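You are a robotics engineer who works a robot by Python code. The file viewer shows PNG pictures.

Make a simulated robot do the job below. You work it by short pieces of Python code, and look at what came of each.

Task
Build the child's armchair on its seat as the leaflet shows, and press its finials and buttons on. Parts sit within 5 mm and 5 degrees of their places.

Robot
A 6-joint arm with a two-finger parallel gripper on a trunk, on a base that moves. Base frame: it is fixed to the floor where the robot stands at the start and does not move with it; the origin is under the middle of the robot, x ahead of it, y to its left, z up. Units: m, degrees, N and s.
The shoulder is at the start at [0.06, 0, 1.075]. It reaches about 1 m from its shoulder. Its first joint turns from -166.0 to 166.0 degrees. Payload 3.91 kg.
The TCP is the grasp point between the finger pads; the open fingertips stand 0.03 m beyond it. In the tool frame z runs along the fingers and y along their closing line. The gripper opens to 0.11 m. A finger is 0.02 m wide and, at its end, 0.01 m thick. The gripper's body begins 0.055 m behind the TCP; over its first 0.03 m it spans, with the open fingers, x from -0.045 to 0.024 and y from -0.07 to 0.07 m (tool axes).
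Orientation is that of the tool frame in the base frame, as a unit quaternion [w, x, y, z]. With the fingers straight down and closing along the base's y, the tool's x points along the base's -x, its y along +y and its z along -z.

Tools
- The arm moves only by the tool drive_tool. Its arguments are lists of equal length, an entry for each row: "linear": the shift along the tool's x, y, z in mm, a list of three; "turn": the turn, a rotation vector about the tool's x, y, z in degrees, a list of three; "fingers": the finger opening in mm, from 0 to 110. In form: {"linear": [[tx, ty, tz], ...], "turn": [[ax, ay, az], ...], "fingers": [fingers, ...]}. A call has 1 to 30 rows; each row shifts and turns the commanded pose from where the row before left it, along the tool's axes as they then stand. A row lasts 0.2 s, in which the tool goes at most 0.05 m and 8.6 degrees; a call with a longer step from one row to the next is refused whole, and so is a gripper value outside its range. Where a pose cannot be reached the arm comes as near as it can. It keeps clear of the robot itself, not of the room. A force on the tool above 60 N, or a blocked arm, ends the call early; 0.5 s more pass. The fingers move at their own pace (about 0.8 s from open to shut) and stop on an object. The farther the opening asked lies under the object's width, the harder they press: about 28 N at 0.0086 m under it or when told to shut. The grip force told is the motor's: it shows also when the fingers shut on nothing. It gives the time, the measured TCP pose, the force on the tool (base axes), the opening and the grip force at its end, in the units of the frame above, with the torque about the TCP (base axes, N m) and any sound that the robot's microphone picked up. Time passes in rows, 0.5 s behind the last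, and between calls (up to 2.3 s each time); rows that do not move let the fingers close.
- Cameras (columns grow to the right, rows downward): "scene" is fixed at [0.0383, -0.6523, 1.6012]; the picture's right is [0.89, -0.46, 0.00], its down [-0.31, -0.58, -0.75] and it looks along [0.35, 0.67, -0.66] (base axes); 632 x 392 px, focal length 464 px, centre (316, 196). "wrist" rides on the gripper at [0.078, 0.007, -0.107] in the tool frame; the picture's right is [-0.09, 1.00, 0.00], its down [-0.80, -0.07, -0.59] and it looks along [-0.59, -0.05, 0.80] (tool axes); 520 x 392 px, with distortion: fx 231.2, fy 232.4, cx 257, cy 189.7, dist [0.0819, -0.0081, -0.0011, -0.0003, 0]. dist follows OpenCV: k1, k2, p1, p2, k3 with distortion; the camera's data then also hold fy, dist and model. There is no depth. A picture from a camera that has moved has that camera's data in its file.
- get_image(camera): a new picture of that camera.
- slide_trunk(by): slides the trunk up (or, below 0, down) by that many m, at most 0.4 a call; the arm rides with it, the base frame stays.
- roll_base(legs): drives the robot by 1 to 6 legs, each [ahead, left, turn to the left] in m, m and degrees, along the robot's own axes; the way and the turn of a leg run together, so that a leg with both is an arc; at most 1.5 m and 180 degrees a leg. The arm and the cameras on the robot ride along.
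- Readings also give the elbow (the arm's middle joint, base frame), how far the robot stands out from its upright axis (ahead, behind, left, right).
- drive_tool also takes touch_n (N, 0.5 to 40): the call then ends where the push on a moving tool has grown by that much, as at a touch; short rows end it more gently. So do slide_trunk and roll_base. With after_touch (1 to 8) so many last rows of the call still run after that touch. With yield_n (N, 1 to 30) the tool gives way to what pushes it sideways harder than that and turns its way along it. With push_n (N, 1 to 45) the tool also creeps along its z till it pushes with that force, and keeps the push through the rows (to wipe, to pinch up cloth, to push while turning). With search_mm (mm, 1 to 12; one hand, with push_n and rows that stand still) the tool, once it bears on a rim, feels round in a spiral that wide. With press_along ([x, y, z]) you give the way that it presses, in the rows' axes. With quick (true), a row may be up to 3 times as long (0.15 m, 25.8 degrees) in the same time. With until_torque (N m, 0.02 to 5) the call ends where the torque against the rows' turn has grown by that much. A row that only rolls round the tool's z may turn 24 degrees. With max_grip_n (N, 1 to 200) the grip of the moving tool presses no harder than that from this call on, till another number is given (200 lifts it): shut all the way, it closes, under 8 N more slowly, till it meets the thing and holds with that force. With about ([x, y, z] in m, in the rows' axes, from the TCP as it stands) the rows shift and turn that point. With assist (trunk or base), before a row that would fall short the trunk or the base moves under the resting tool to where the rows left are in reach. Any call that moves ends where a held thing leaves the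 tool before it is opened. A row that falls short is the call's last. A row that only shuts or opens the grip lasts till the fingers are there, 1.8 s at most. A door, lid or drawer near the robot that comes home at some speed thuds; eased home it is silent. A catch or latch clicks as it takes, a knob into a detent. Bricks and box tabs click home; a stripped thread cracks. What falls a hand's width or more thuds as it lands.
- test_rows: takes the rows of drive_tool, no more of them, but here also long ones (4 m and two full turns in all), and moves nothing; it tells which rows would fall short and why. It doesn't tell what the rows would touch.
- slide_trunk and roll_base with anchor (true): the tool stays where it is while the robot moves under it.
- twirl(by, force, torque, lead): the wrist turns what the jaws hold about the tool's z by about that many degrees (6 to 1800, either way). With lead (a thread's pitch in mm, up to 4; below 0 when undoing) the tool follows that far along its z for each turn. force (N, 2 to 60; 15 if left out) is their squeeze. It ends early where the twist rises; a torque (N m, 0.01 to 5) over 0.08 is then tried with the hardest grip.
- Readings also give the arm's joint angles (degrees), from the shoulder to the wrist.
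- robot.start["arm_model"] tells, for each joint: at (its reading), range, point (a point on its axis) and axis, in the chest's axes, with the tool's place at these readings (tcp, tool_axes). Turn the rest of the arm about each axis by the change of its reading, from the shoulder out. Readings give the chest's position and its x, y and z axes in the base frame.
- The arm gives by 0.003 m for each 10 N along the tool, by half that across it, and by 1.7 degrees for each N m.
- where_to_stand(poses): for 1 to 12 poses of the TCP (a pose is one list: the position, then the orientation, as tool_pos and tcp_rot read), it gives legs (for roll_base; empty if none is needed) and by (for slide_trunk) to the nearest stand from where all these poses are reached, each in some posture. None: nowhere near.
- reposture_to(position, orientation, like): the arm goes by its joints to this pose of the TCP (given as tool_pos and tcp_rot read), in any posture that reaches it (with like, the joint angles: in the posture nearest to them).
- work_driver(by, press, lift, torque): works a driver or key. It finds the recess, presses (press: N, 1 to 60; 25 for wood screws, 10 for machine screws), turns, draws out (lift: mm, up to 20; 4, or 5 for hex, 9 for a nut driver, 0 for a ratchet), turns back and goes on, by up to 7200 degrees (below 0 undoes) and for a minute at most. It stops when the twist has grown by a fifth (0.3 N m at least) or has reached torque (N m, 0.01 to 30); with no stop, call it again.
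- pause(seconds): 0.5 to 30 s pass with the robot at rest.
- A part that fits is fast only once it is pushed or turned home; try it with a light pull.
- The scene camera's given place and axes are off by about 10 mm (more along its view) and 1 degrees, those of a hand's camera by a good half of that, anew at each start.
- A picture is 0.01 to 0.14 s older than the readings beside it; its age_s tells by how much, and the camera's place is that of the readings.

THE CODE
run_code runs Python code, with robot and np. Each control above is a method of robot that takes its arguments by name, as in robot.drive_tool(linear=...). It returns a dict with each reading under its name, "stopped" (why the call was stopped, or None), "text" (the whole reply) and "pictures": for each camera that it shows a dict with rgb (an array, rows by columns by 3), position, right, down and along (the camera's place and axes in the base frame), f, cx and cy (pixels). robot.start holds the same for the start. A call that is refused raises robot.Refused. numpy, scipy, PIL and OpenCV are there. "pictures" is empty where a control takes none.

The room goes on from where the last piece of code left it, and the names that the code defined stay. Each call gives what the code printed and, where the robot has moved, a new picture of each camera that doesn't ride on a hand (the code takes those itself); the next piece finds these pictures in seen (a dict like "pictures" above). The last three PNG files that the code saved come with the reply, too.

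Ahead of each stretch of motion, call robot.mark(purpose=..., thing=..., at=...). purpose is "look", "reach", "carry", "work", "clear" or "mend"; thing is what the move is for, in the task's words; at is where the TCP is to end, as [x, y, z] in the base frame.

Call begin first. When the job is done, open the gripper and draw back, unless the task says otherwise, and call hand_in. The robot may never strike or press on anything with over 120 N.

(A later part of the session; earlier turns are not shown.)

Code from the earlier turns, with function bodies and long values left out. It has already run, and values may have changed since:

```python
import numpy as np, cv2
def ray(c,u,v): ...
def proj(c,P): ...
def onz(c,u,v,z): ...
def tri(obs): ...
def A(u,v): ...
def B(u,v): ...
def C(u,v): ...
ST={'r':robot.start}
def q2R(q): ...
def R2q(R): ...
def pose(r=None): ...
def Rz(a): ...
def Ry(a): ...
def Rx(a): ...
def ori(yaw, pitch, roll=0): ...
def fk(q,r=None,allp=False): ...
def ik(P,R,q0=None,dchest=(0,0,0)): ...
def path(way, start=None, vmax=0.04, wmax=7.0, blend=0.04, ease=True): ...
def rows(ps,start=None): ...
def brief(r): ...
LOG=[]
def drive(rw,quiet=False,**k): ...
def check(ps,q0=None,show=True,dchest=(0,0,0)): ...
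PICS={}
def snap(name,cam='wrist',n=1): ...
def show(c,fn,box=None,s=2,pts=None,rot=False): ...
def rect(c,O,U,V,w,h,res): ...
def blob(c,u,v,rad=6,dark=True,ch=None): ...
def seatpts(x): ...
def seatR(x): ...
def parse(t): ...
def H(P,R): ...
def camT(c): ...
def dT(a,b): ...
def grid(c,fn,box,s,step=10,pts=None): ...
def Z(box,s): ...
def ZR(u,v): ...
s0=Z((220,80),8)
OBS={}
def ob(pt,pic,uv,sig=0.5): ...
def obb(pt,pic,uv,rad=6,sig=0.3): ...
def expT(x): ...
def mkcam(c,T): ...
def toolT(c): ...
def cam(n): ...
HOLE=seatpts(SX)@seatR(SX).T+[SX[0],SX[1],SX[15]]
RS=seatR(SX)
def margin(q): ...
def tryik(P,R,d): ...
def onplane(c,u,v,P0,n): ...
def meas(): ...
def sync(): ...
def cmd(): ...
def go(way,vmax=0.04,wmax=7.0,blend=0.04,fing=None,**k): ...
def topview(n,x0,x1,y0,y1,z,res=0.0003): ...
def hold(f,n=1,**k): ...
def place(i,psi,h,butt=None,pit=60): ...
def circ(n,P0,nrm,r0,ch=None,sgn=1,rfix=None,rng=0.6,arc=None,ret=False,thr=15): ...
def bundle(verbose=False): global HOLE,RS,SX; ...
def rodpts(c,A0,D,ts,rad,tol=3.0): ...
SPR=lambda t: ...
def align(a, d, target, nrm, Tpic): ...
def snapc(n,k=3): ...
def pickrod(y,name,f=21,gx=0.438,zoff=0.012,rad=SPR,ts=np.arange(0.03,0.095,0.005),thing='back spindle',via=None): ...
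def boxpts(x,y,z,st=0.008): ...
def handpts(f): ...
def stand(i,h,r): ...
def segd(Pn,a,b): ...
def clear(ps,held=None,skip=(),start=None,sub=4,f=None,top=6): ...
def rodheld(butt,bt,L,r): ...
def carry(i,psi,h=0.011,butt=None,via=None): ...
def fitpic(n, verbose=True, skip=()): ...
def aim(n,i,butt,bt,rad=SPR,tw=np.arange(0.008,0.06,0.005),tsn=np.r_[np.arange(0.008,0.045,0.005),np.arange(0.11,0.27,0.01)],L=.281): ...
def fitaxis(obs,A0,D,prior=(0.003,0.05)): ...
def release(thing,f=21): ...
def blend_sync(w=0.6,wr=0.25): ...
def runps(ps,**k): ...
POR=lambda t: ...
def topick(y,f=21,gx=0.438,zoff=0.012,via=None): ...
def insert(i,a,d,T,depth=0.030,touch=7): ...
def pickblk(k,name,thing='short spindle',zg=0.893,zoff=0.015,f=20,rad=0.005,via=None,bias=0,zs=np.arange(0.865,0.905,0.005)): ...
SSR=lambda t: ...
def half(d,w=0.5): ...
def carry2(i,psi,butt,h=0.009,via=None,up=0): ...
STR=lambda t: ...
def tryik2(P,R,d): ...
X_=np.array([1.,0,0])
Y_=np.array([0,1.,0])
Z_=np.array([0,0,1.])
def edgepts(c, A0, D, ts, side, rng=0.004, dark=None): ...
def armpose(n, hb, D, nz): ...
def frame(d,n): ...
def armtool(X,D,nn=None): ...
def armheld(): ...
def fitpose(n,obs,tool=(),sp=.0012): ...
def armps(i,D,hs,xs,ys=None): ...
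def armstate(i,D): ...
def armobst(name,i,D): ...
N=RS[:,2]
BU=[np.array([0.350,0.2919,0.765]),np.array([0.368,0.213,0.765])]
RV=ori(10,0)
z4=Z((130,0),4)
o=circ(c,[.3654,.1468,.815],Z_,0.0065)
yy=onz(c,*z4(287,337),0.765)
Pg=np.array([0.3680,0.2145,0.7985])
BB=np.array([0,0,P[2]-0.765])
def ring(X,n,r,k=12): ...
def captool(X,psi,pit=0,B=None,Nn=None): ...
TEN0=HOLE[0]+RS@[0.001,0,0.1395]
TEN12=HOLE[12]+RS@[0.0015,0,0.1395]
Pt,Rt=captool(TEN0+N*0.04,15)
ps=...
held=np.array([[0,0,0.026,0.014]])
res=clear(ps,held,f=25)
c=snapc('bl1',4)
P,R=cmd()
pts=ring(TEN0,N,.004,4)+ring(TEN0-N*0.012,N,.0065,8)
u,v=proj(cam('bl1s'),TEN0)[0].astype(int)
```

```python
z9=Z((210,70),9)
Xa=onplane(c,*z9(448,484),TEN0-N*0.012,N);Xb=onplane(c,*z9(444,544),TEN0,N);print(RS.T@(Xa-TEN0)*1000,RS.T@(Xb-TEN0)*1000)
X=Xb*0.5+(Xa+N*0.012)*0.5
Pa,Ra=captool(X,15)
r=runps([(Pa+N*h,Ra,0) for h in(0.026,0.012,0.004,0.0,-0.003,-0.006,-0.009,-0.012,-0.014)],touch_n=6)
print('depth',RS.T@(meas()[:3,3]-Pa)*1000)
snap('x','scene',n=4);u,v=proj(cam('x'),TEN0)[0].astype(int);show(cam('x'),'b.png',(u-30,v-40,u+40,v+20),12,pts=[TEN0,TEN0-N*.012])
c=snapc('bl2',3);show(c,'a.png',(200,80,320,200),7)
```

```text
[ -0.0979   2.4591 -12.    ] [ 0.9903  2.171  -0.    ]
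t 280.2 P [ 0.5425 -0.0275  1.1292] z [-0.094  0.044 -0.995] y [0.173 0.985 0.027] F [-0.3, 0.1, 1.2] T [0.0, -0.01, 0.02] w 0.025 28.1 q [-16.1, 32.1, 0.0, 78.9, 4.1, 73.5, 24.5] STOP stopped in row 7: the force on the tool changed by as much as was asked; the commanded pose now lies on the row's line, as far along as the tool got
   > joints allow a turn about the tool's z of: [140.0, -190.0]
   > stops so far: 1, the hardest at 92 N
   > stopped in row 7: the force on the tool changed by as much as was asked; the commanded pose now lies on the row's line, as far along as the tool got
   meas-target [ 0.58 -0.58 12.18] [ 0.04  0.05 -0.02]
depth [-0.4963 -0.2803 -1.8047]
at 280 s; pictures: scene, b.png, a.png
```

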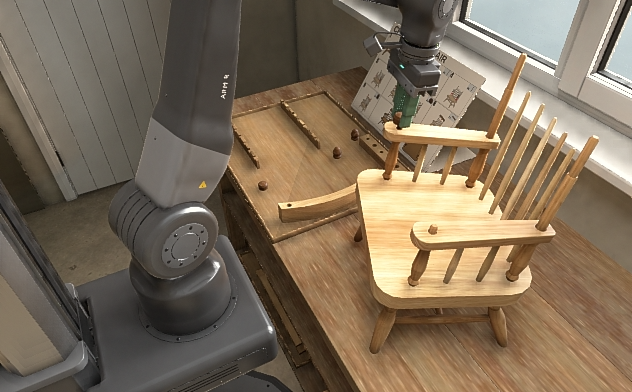

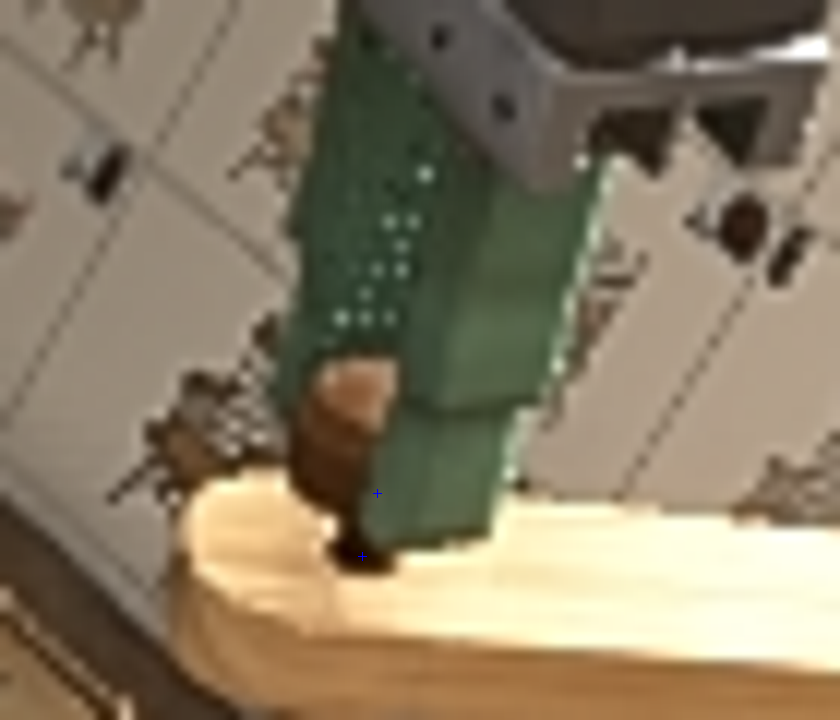

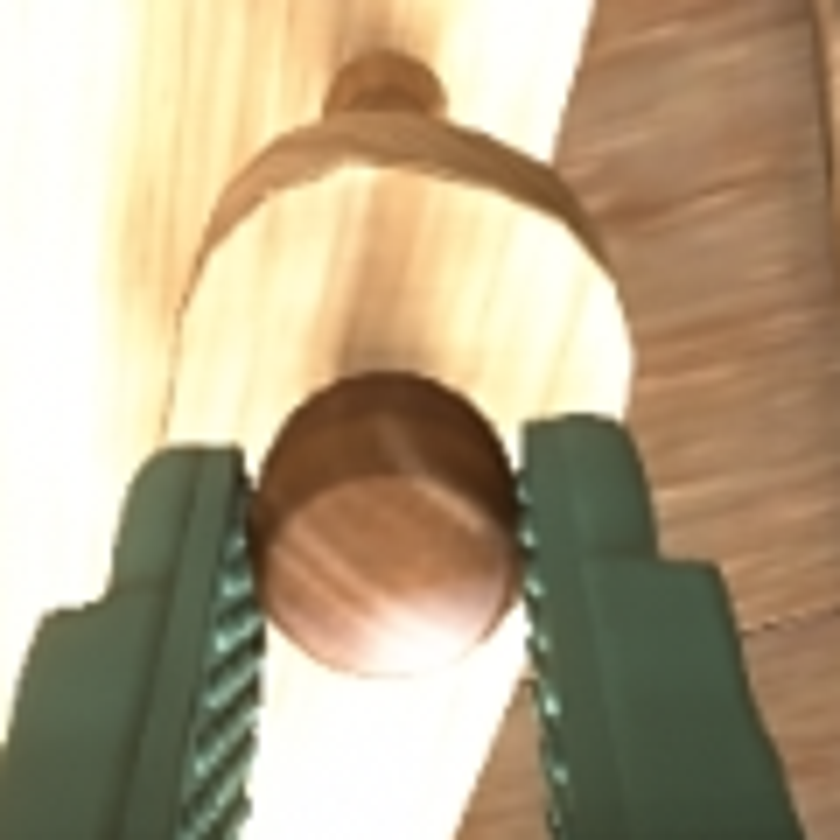

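```python
robot.mark(purpose='work',thing='button',at=(Pa-N*0.012).tolist())
r=hold(0,7,push_n=22)
print('depth',RS.T@(meas()[:3,3]-Pa)*1000)
snap('x','scene',n=4);u,v=proj(cam('x'),TEN0)[0].astype(int);show(cam('x'),'b.png',(u-30,v-40,u+40,v+20),12,pts=[TEN0,TEN0-N*.012])
c=snapc('bl3',3);show(c,'a.png',(200,80,320,200),7)
```

```text
t 281.9 P [ 0.5412 -0.0277  1.1154] z [-0.092  0.044 -0.995] y [0.171 0.985 0.028] F [2.0, -1.2, 21.6] T [0.03, 0.07, -0.03] w 0.025 27.8 q [-16.2, 32.9, 0.0, 80.4, 4.1, 71.0, 24.4]  
   > mean force: [1.16, -0.69, 10.13]
   > joints allow a turn about the tool's z of: [140.0, -190.0]
   > heard: snap
   > stops so far: 1, the hardest at 92 N
depth [ -0.8212  -1.7119 -15.6005]
at 282 s; pictures: scene, b.png, a.png
```

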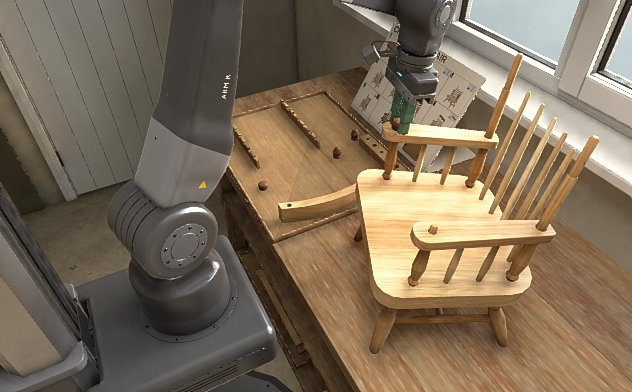

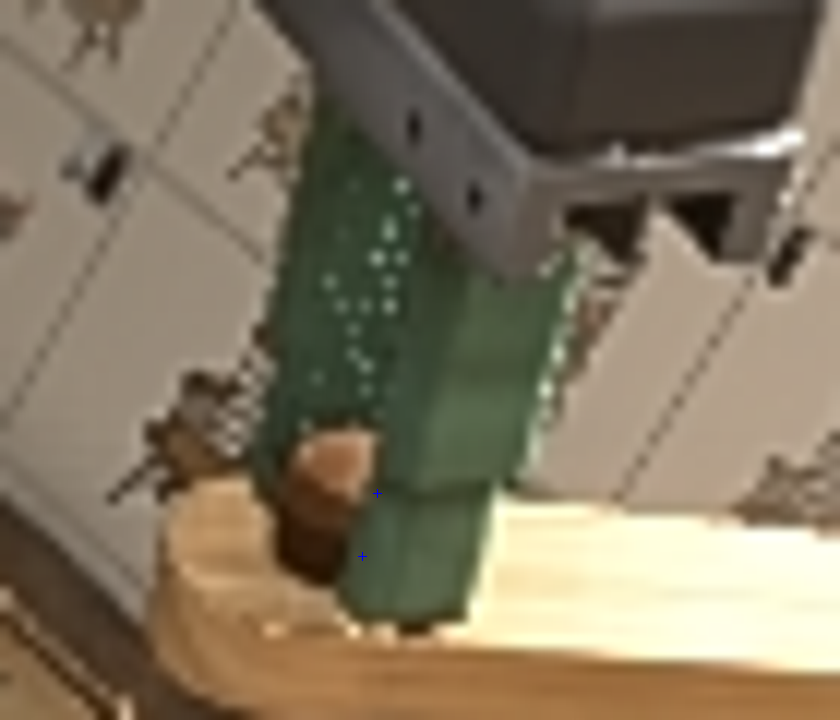

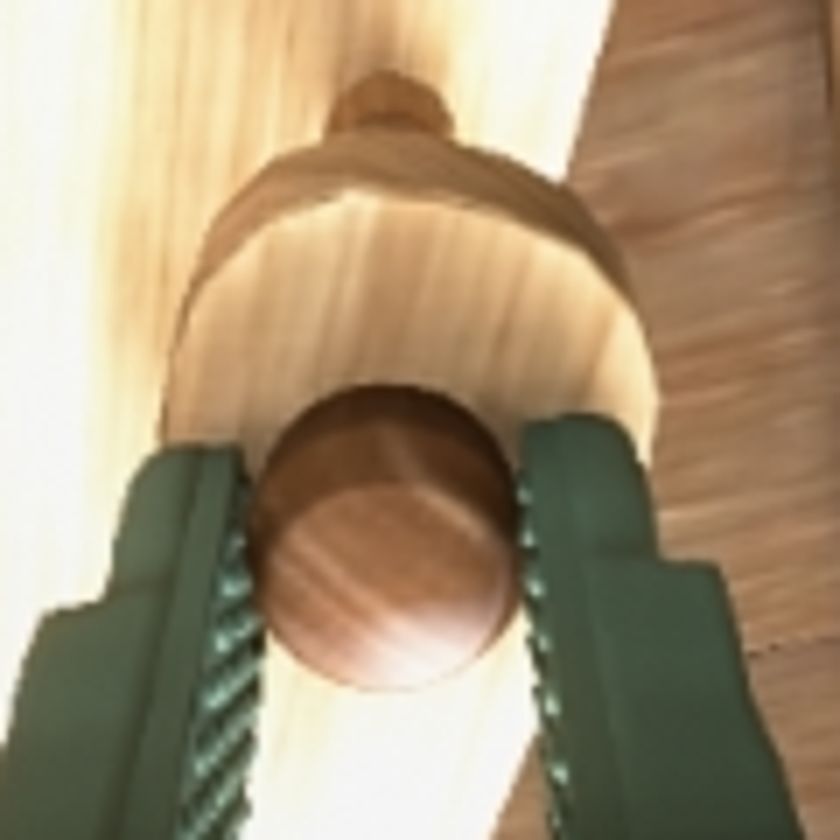

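```python
def unload(thing,mm,f,R):
    robot.mark(purpose='clear',thing=thing,at=(meas()[:3,3]+N*0.06).tolist())
    v=[float(x) for x in R.T@N*mm]
    r=drive(dict(linear=[v,[0,0,0]],turn=[[0,0,0]]*2,fingers=[0,f]));ST['cmd']=H(meas()[:3,3],R);blend_sync(0.5,0.4);return r
r=unload('button',6.5,40,Ra)
P,R=cmd();RV=ori(10,0);Pg=np.array([0.3497,0.2935,0.7985])
way=[(P+N*0.06,R,40),(np.array([0.44,0.12,1.12]),ori(0,-3),40),(np.array([0.36,0.27,0.94]),RV,40),(Pg+[0,0,0.05],RV,40)]
ps=path(way,start=cmd(),blend=0.03,vmax=0.045);res=clear(ps[1:],start=ps[0][:2]);assert min(v[0] for v in res.values())>0.006
robot.mark(purpose='reach',thing='button',at=Pg.tolist())
r=runps(ps);blend_sync();c=snapc('bu2',4)
o=circ(c,BU[0]+[0,0,0.006],Z_,0.013,rng=.35);print(o)
show(c,'a.png',(210,80,310,180),9,pts=ring(o[0]-[0,0,.006],Z_,.013)+ring(o[0]+[0,0,.006],Z_,.013))
```

```text
t 282.8 P [ 0.5403 -0.0249  1.1147] z [-0.092  0.044 -0.995] y [0.171 0.985 0.028] F [1.8, -1.7, 7.2] T [-0.07, 0.03, 0.05] w 0.0399 0.1 q [-16.3, 32.8, 0.0, 80.4, 4.0, 71.1, 24.5]  
   > joints allow a turn about the tool's z of: [140.0, -190.0]
   > heard: pop
   > stops so far: 1, the hardest at 92 N
clear: finger-h0 14@0, finger-armL0 28@0, finger-armL1 29@0, finger-tray 58@13, finger-h1 60@0, body-h0 91@3
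t 286.9 P [0.35   0.2937 0.8454] z [ 0.  0. -1.] y [-0.173  0.985  0.   ] F [-0.2, -0.7, -0.2] T [0.01, -0.03, 0.02] w 0.0398 0.0 q [-61.9, 59.6, 0.0, 88.6, 0.0, 31.8, 51.7]  
   > joints allow a turn about the tool's z of: [120.0, -220.0]
   > stops so far: 1, the hardest at 92 N
   meas-target [ 0.16  0.55 -2.87] [-0.01  0.05  0.04]
(array([0.3484, 0.2931, 0.771 ]), np.float64(0.012204873042628135), 53, np.float64(0.17204613962296805))
at 287 s; pictures: scene, a.png
```

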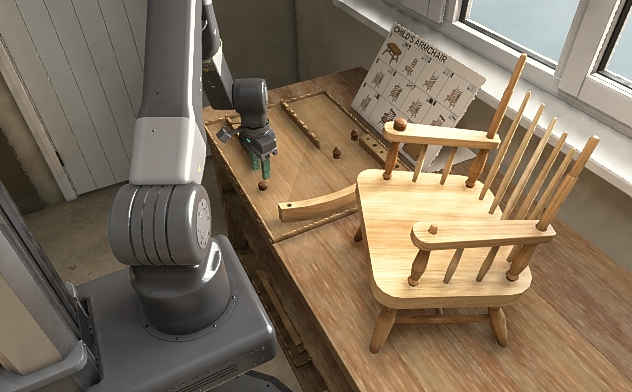

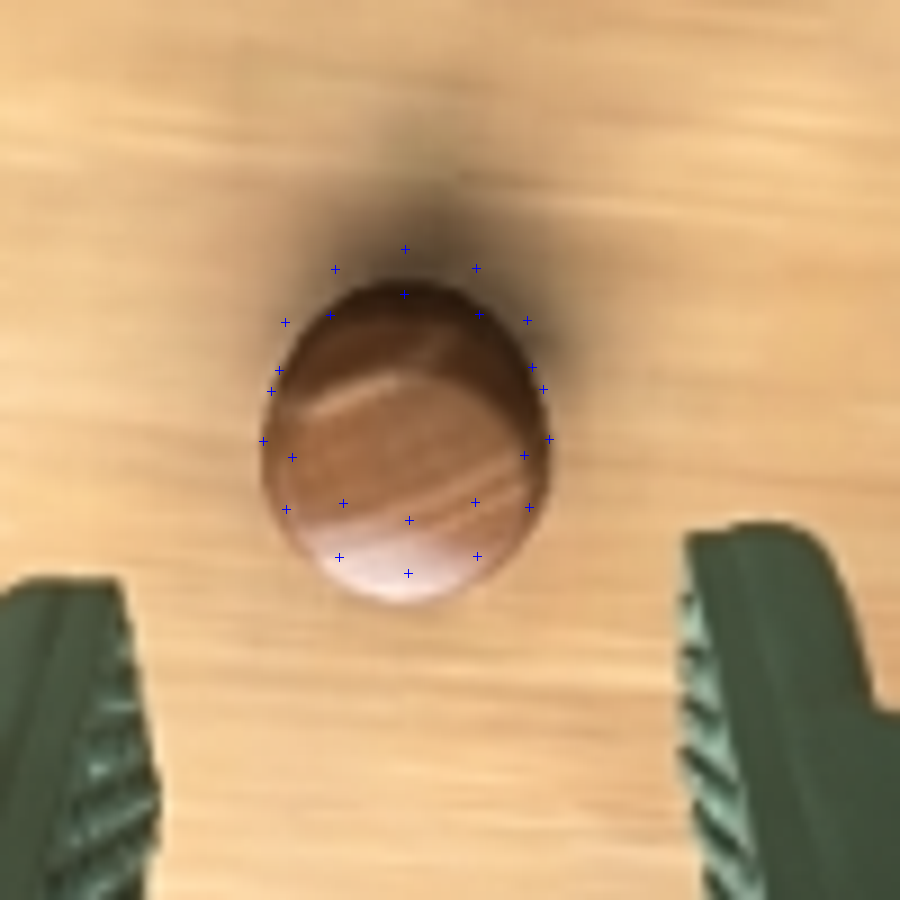

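```python
snap('x','scene',n=10);u,v=proj(cam('x'),TEN0)[0].astype(int)
show(cam('x'),'b.png',(u-22,v-20,u+26,v+18),20,pts=ring(HOLE[0]+RS@[.001,0,.1275],N,.013,8)+ring(HOLE[0]+RS@[.001,0,.1455],N,.010,8))
show(cam('x'),'a.png',(u-22,v-20,u+26,v+18),20)
show(cam('sD'),'c.png',(u-22,v-20,u+26,v+18),20)
print(LOG[-3]);print(LOG[-2])
```

```text
clock: 281.9
tool_pos: [0.5412, -0.0277, 1.1154]
tcp_rot: [-0.048, 0.085, 0.995, 0.018]
ft_force: [2.0, -1.2, 21.6]
mean force: [1.16, -0.69, 10.13]
wrist_torque: [0.03, 0.07, -0.03]
width: 0.025
finger_force: 27.8
joint angles: [-16.2, 32.9, 0.0, 80.4, 4.1, 71.0, 24.4]
elbow: [0.2437, -0.0594, 1.5129]
joints allow a turn about the tool's z of: [140.0, -190.0]
trunk travel left (down, up): [-0.538, 0.002]
robot x, y, heading: [-0.0011, -0.1149, -0.1]
stands out: [0.607, 0.28, 0.28, 0.28]
chest position: [0.0004, -0.112, 1.1227]
chest axes: [[1.0, -0.0023, -0.0001], [0.0023, 1.0, 0.0], [0.0001, 0.0, 1.0]]
heard: snap
stops so far: 1, the hardest at 92 N
clock: 282.8
tool_pos: [0.5403, -0.0249, 1.1147]
tcp_rot: [-0.048, 0.085, 0.995, 0.018]
ft_force: [1.8, -1.7, 7.2]
wrist_torque: [-0.07, 0.03, 0.05]
width: 0.0399
finger_force: 0.1
joint angles: [-16.3, 32.8, 0.0, 80.4, 4.0, 71.1, 24.5]
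elbow: [0.2443, -0.0588, 1.5113]
joints allow a turn about the tool's z of: [140.0, -190.0]
trunk travel left (down, up): [-0.538, 0.002]
robot x, y, heading: [-0.0011, -0.1148, -0.1]
stands out: [0.607, 0.28, 0.28, 0.28]
chest position: [0.001, -0.1121, 1.1244]
chest axes: [[1.0, -0.0022, -0.0008], [0.0022, 1.0, -0.0002], [0.0008, 0.0002, 1.0]]
heard: pop
stops so far: 1, the hardest at 92 N
at 287 s; pictures: b.png, a.png, c.png
```

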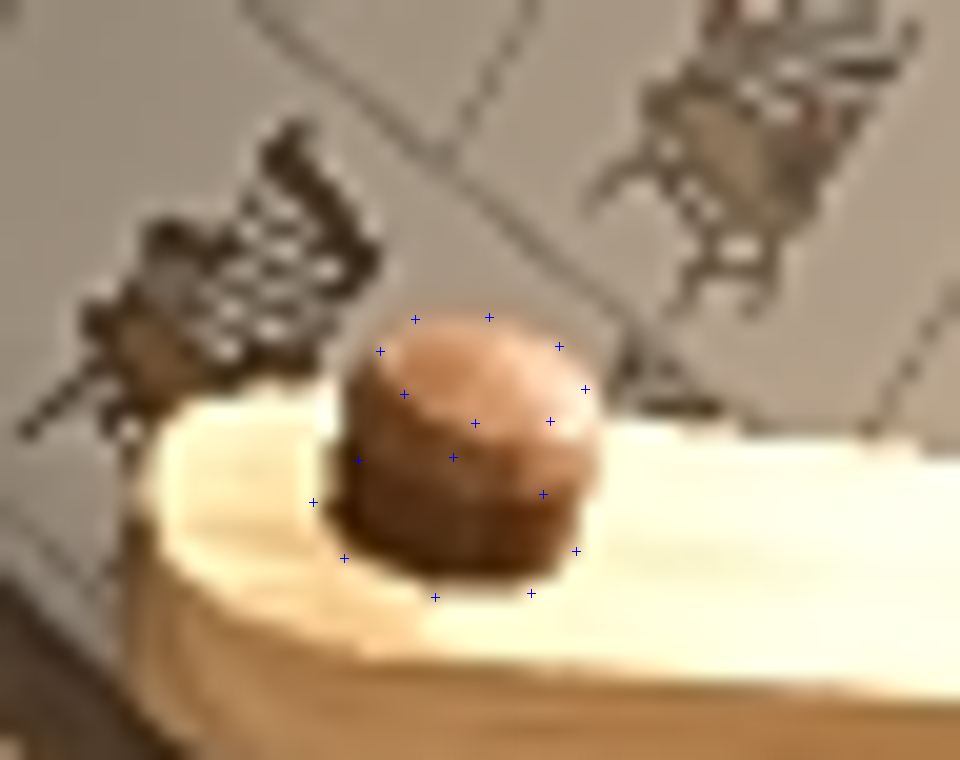

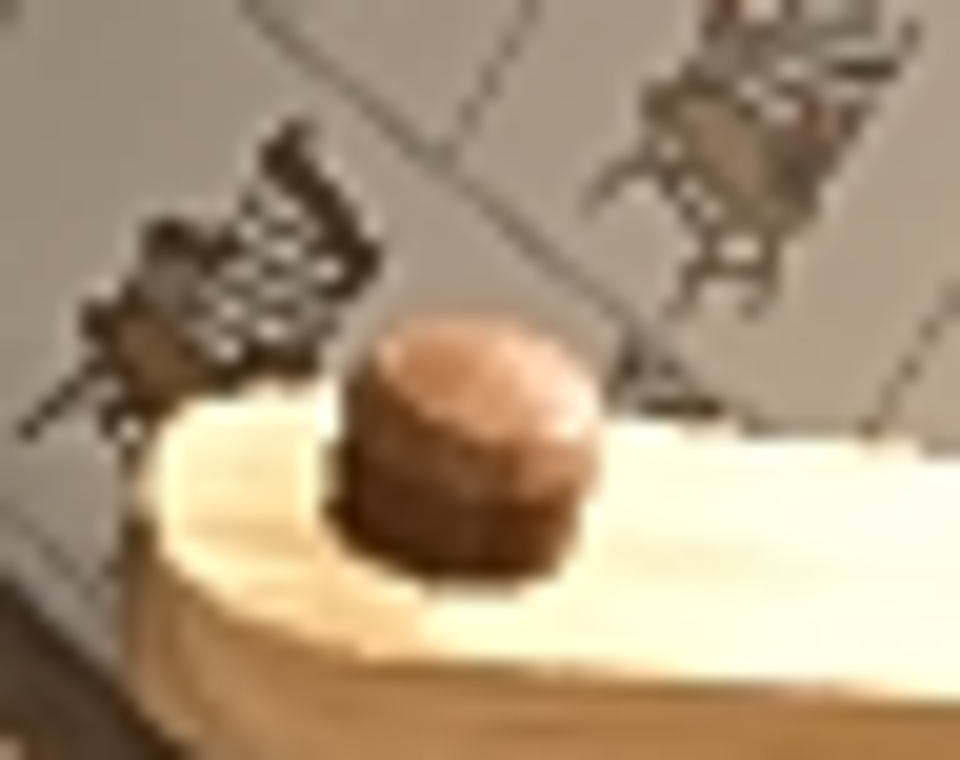

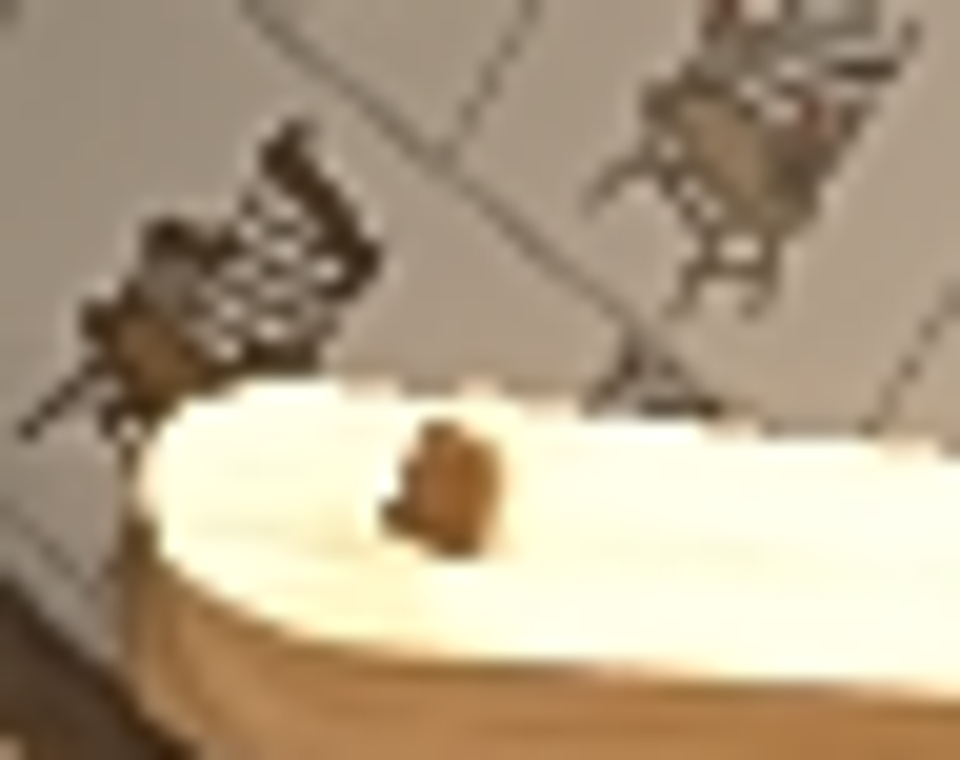

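```python
Pg=np.array([0.3512,0.2936,0.8025])
r=runps([(Pg+[0,0,h],RV,40) for h in(0.03,0.018,0.008,0.0)],touch_n=5)
r=hold(0);blend_sync();c=snapc('bu3',4)
P,R=cmd();BB=np.array([0,0,P[2]-0.765]);print(BB)
show(c,'c.png',(210,100,310,200),7,pts=ring(P+R@BB,Z_,.013)+ring(P+R@BB+[0,0,.012],Z_,.013))
Pt,Rt=captool(TEN12+N*0.045,10)
ps=path([(P+[0,0,0.07],R,0),(np.array([0.36,0.10,1.10]),ori(0,-3),0),(np.array([0.39,-0.15,1.19]),ori(-10,-5),0),(Pt+RS@[-0.005,0.02,0.008],Rt,0),(Pt,Rt,0)],start=cmd(),blend=0.04,vmax=0.045)
held=np.array([[0,0,0.029,0.014]]);res=clear(ps,held,f=25);print(check(ps,show=False)[:,2:6].round().T)
assert min(v[0] for k,v in res.items() if k[1] not in('tray','crest'))>0.01
robot.mark(purpose='carry',thing='button',at=captool(TEN12-N*0.012,10)[0].tolist())
r=runps(ps);blend_sync();c=snapc('br1',4);snap('br1s','scene',n=6);P,R=cmd()
pts=ring(TEN12,N,.004,4)+ring(TEN12-N*0.012,N,.0065,8)
show(c,'a.png',(210,70,310,170),9,pts=pts);u,v=proj(cam('br1s'),TEN12)[0].astype(int);show(cam('br1s'),'b.png',(u-30,v-50,u+40,v+20),12,pts=[TEN12,TEN12-N*.012,P+R@BB])
```

```text
t 289.1 P [0.35   0.2936 0.8024] z [ 0.  0. -1.] y [-0.173  0.985  0.   ] F [-0.1, -0.3, 0.1] T [0.03, -0.01, 0.0] w 0.0398 0.1 q [-61.8, 65.2, 0.0, 87.1, 0.0, 27.8, 51.6]  
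   > joints allow a turn about the tool's z of: [120.0, -220.0]
   > stops so far: 1, the hardest at 92 N
   meas-target [-1.14  0.25 -0.76] [-0.05 -0.    0.06]
t 289.9 P [0.35   0.2936 0.8027] z [-0.002 -0.    -1.   ] y [-0.173  0.985  0.   ] F [-0.4, 0.5, -0.2] T [-0.01, 0.01, -0.04] w 0.0243 28.1 q [-61.8, 65.1, 0.0, 87.0, 0.0, 27.9, 51.6]  
   > mean force: [-0.14, -0.14, 0.4]
   > joints allow a turn about the tool's z of: [120.0, -220.0]
   > stops so far: 1, the hardest at 92 N
[0.     0.     0.0372]
clear: held-tray 5@0, finger-tray 18@0, held-h12 33@18, finger-h12 47@18, held-armR0 53@18, held-armR1 53@18
[[ 88.  90.  93.  96.  99. 101. 103. 103. 104. 105. 105. 105. 104. 102. 100.  97.  93.  89.  89.]
 [ -0.   0.   0.   1.   1.   2.   2.   2.   2.   2.   2.   2.   2.   2.   1.   1.   1.   1.   1.]
 [ 30.  33.  36.  38.  41.  45.  49.  54.  58.  62.  64.  67.  70.  73.  76.  77.  78.  78.  78.]
 [ 52.  52.  51.  50.  49.  48.  46.  45.  43.  39.  35.  30.  25.  20.  14.   9.   5.   1.  -2.]]
t 294.8 P [ 0.4294 -0.2858  1.1774] z [-0.095  0.045 -0.994] y [0.257 0.966 0.019] F [-0.1, -1.0, -0.7] T [-0.01, 0.0, 0.02] w 0.0243 28.0 q [16.2, 19.8, 0.0, 88.8, 0.8, 77.3, -1.8]  
   > joints allow a turn about the tool's z of: [170.0, -170.0]
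   > stops so far: 1, the hardest at 92 N
   meas-target [ 0.3  -1.02 -1.33] [0.02 0.06 0.1 ]
at 295 s; pictures: scene, c.png, a.png, b.png
```

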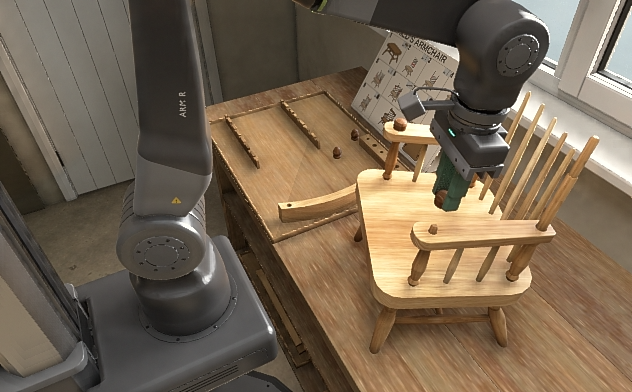

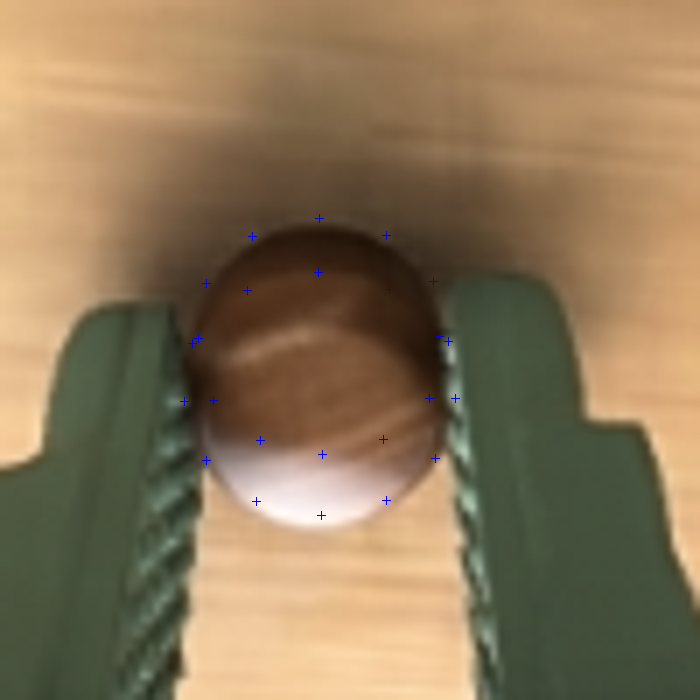

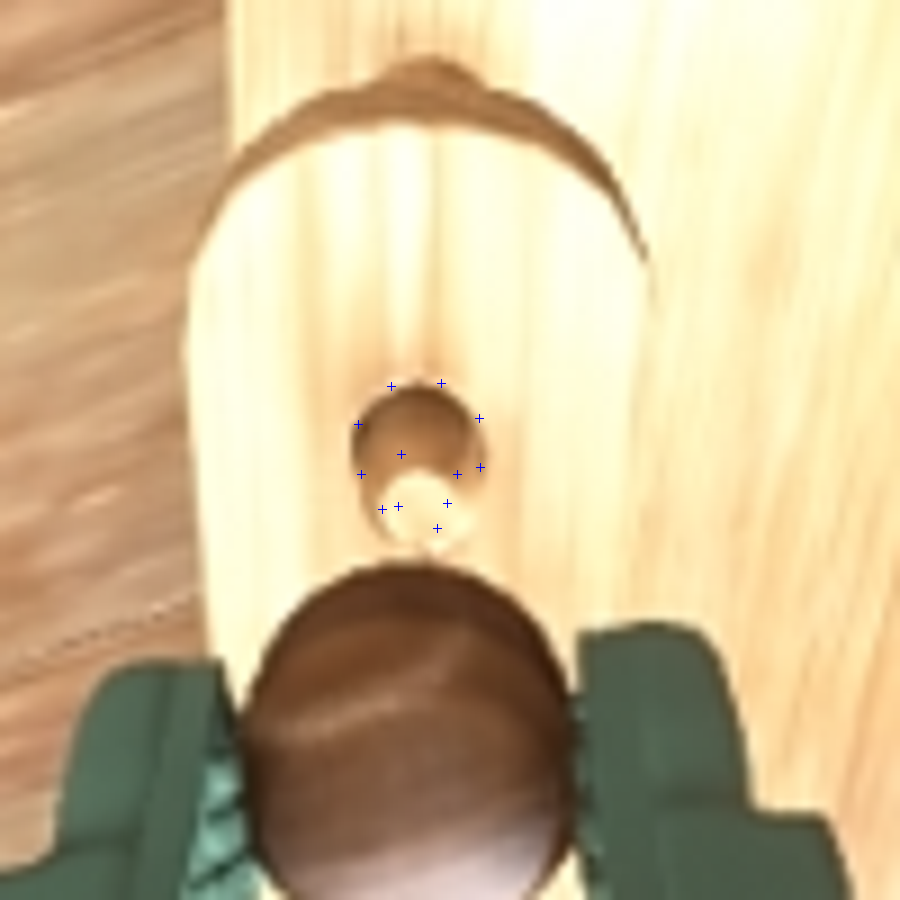

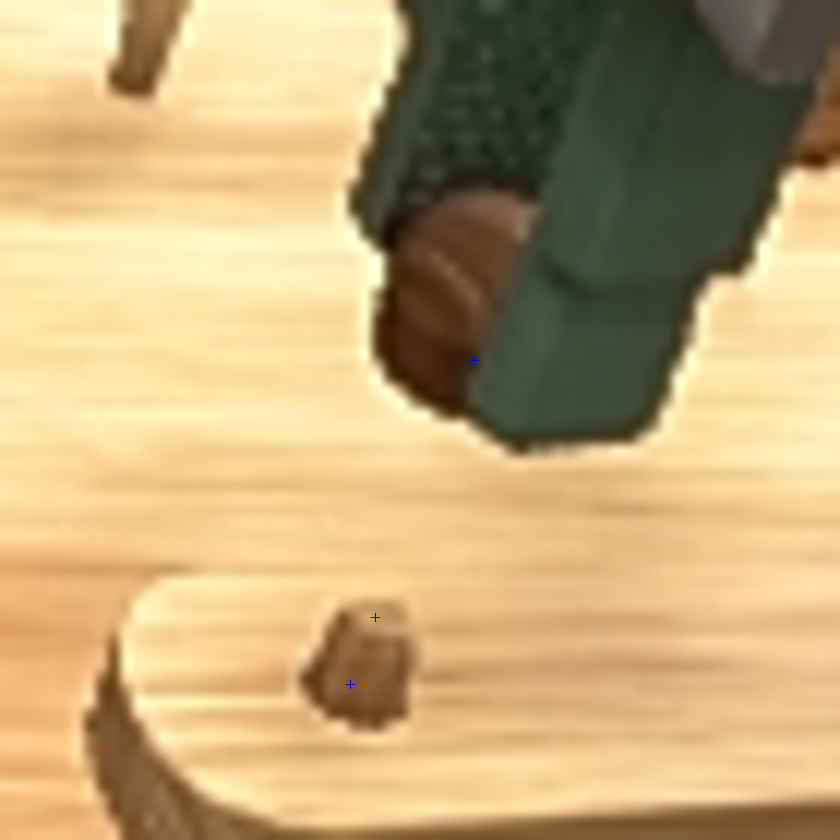

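```python
BB=np.array([-0.0008,0,0.0372])
Xa=onplane(c,*z9(418,449),TEN12-N*0.012,N);Xb=onplane(c,*z9(423,510),TEN12,N);print(RS.T@(Xa-TEN12)*1000,RS.T@(Xb-TEN12)*1000)
X=Xb*0.5+(Xa+N*0.012)*0.5
Pa,Ra=captool(X,10)
r=runps([(Pa+N*h,Ra,0) for h in(0.028,0.012,0.004,0.0,-0.003,-0.006,-0.009,-0.012,-0.014)],touch_n=5)
print('depth',RS.T@(meas()[:3,3]-Pa)*1000)
robot.mark(purpose='work',thing='button',at=(Pa-N*0.012).tolist())
r=hold(0,6,push_n=15)
print('depth',RS.T@(meas()[:3,3]-Pa)*1000)
snap('x','scene',n=4);u,v=proj(cam('x'),TEN12)[0].astype(int);show(cam('x'),'b.png',(u-30,v-40,u+40,v+20),12,pts=[TEN12,TEN12-N*.012])
c=snapc('br2',3);show(c,'a.png',(200,80,320,200),7)
```

```text
[  0.3298  -0.1185 -12.    ] [1.7584 0.5132 0.    ]
t 298.1 P [ 0.4242 -0.2827  1.1219] z [-0.095  0.045 -0.994] y [0.257 0.966 0.019] F [1.0, -0.8, 1.9] T [0.04, 0.01, -0.02] w 0.0243 28.3 q [16.1, 23.3, 0.0, 94.6, 0.9, 68.0, -1.9]  
   > joints allow a turn about the tool's z of: [170.0, -170.0]
   > heard: snap
   > stops so far: 1, the hardest at 92 N
   meas-target [ 0.29 -0.66  1.29] [0.02 0.05 0.14]
depth [  0.4072  -0.4804 -12.6641]
t 299.7 P [ 0.4247 -0.2831  1.1193] z [-0.095  0.043 -0.995] y [0.255 0.967 0.017] F [1.4, 0.1, 13.3] T [0.02, 0.01, -0.01] w 0.0245 27.7 q [16.2, 23.5, 0.0, 94.6, 0.9, 67.7, -2.0]  
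   > mean force: [1.25, -0.39, 12.42]
   > joints allow a turn about the tool's z of: [170.0, -170.0]
   > stops so far: 1, the hardest at 92 N
depth [  0.8337  -0.5118 -14.5677]
at 300 s; pictures: scene, b.png, a.png
```

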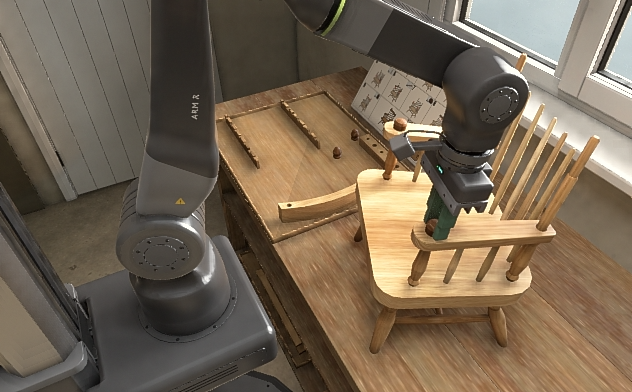

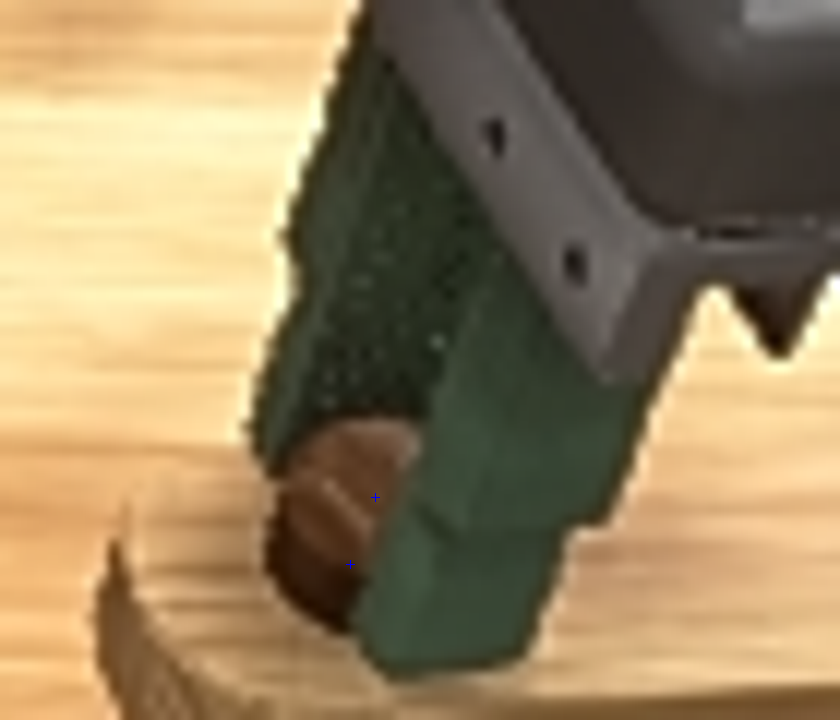

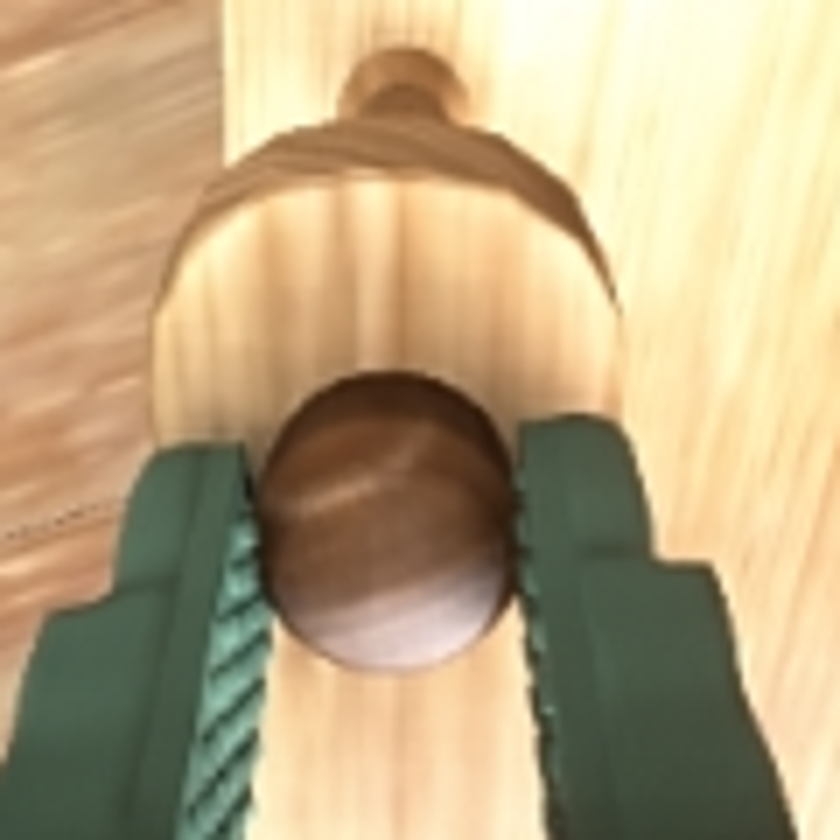

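```python
robot.mark(purpose='clear',thing='button',at=(Pa+N*0.04).tolist())
v=[float(x) for x in Ra.T@N*2.4]
r=drive(dict(linear=[v,v],turn=[[0,0,0]]*2,fingers=[0,0]))
r=hold(36)
ST['cmd']=H(meas()[:3,3],Ra);blend_sync(0.5,0.4)
```

```text
t 300.3 P [ 0.4247 -0.2831  1.1195] z [-0.095  0.043 -0.995] y [0.257 0.966 0.017] F [0.1, 0.7, 2.0] T [0.0, -0.03, -0.03] w 0.0245 28.1 q [16.2, 23.4, 0.0, 94.6, 0.9, 67.9, -2.0]  
   > joints allow a turn about the tool's z of: [170.0, -170.0]
   > stops so far: 1, the hardest at 92 N
t 301.1 P [ 0.4246 -0.2832  1.1191] z [-0.095  0.043 -0.995] y [0.255 0.967 0.017] F [0.0, -0.2, -0.7] T [0.01, -0.02, 0.03] w 0.0363 0.1 q [16.2, 23.5, 0.0, 94.6, 0.9, 67.8, -2.0]  
   > mean force: [0.24, 0.04, 0.78]
   > joints allow a turn about the tool's z of: [170.0, -170.0]
   > stops so far: 1, the hardest at 92 N
at 301 s; pictures: scene
```

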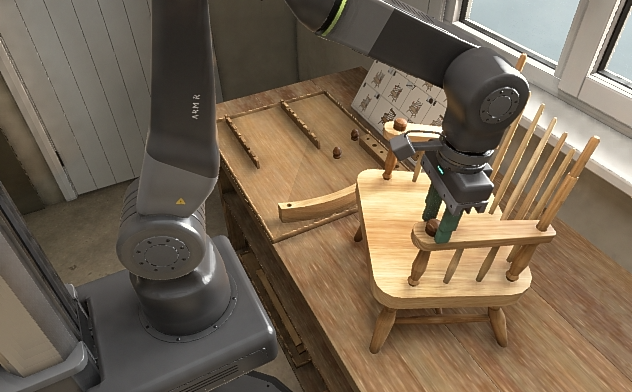

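```python
P,R=cmd();B0=HOLE[0]+RS@[0.001,0.0005,0.1275];BB=np.array([0,0,0.037])
Pt,Rt=captool(B0+N*0.04,15)
robot.mark(purpose='mend',thing='button',at=captool(B0,15)[0].tolist())
ps=path([(P+N*0.055,R,38),(Pt+N*0.015+RS@[0,-0.03,0],Rt,38),(Pt,Rt,38)],start=cmd(),blend=0.025,vmax=0.045);res=clear(ps[1:],start=ps[0][:2])
r=runps(ps);blend_sync();c=snapc('bl4',4)
show(c,'a.png',(210,80,310,180),9,pts=ring(B0,N,.013)+ring(B0+N*.012,N,.013))
```

```text
clear: finger-h12 20@0, finger-h0 32@7, finger-armR0 33@0, finger-armR1 33@0, finger-armL0 48@7, finger-armL1 48@7
t 304.0 P [ 0.544  -0.0319  1.1655] z [-0.093  0.042 -0.995] y [0.171 0.985 0.026] F [0.5, -0.1, -0.1] T [0.01, 0.01, 0.01] w 0.0381 0.1 q [-15.5, 30.2, 0.0, 75.8, 3.8, 78.5, 24.2]  
   > joints allow a turn about the tool's z of: [140.0, -190.0]
   > stops so far: 1, the hardest at 92 N
   meas-target [-0.73 -2.15  3.19] [-0.08 -0.05  0.04]
at 304 s; pictures: scene, a.png
```

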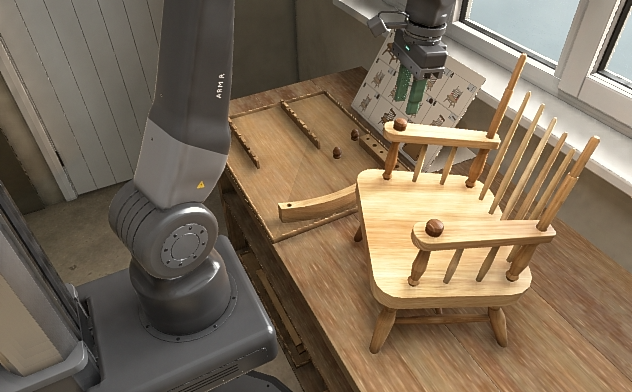

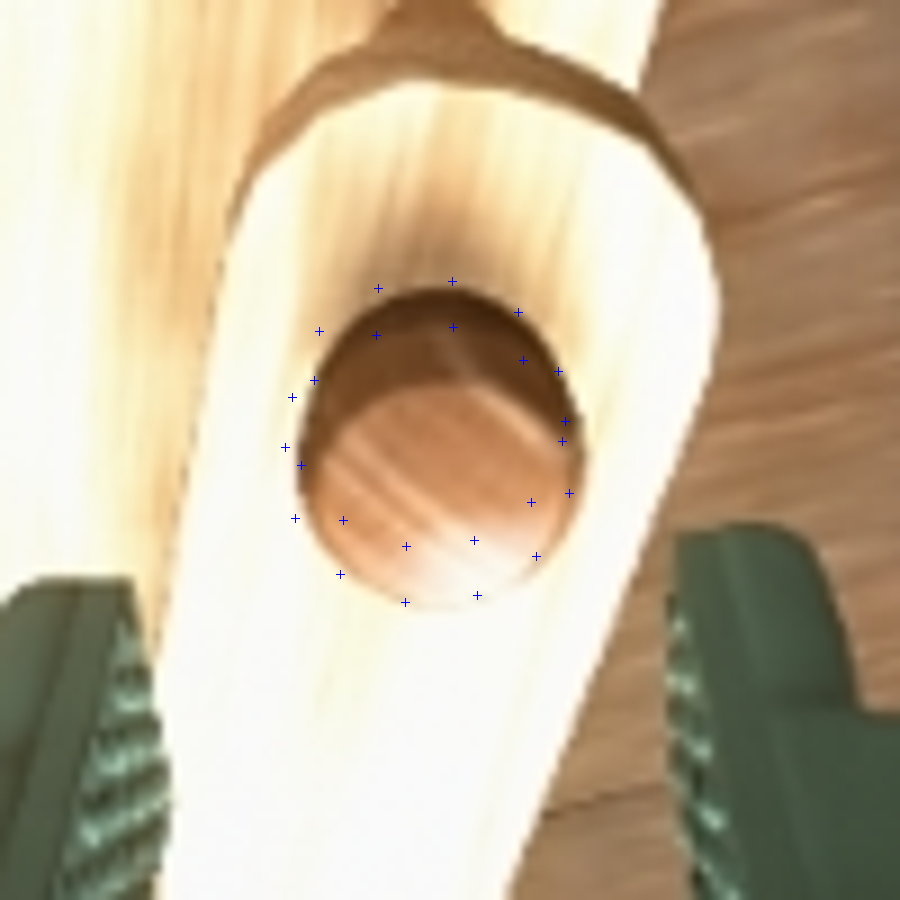

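```python
X=B0+Rt@[-0.0006,0.0011,0];Pa,Ra=captool(X,15)
r=runps([(Pa+N*h,Ra,38) for h in(0.025,0.012,0.004,0.0)],touch_n=5)
r=hold(0)
r=hold(0,5,push_n=12)
print('depth',RS.T@(meas()[:3,3]-Pa)*1000);c=snapc('bl5',3);show(c,'a.png',(200,80,320,200),7)
```

```text
t 306.1 P [ 0.5416 -0.0247  1.1234] z [-0.093  0.042 -0.995] y [0.171 0.985 0.026] F [-0.5, 0.3, -0.4] T [-0.03, 0.0, -0.03] w 0.0381 0.1 q [-16.2, 32.6, 0.0, 79.6, 4.0, 72.3, 24.5]  
   > joints allow a turn about the tool's z of: [140.0, -190.0]
   > stops so far: 1, the hardest at 92 N
   meas-target [-0.26  1.52  0.46] [-0.08 -0.01  0.05]
t 306.8 P [ 0.5414 -0.0248  1.1233] z [-0.095  0.042 -0.995] y [0.171 0.985 0.026] F [-0.2, -0.4, -0.1] T [0.04, -0.01, -0.02] w 0.025 28.1 q [-16.2, 32.6, 0.0, 79.6, 4.0, 72.3, 24.5]  
   > mean force: [-0.04, 0.11, -0.14]
   > joints allow a turn about the tool's z of: [140.0, -190.0]
   > stops so far: 1, the hardest at 92 N
t 308.0 P [ 0.5411 -0.025   1.1229] z [-0.089  0.044 -0.995] y [0.171 0.985 0.028] F [1.8, 0.0, 9.7] T [0.01, -0.04, -0.02] w 0.025 28.0 q [-16.2, 32.6, 0.0, 79.7, 3.9, 72.0, 24.5]  
   > mean force: [0.81, -0.07, 10.88]
   > joints allow a turn about the tool's z of: [140.0, -190.0]
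   > heard: snap
   > stops so far: 1, the hardest at 92 N
depth [-1.5344  0.5593  0.3209]
at 308 s; pictures: scene, a.png
```

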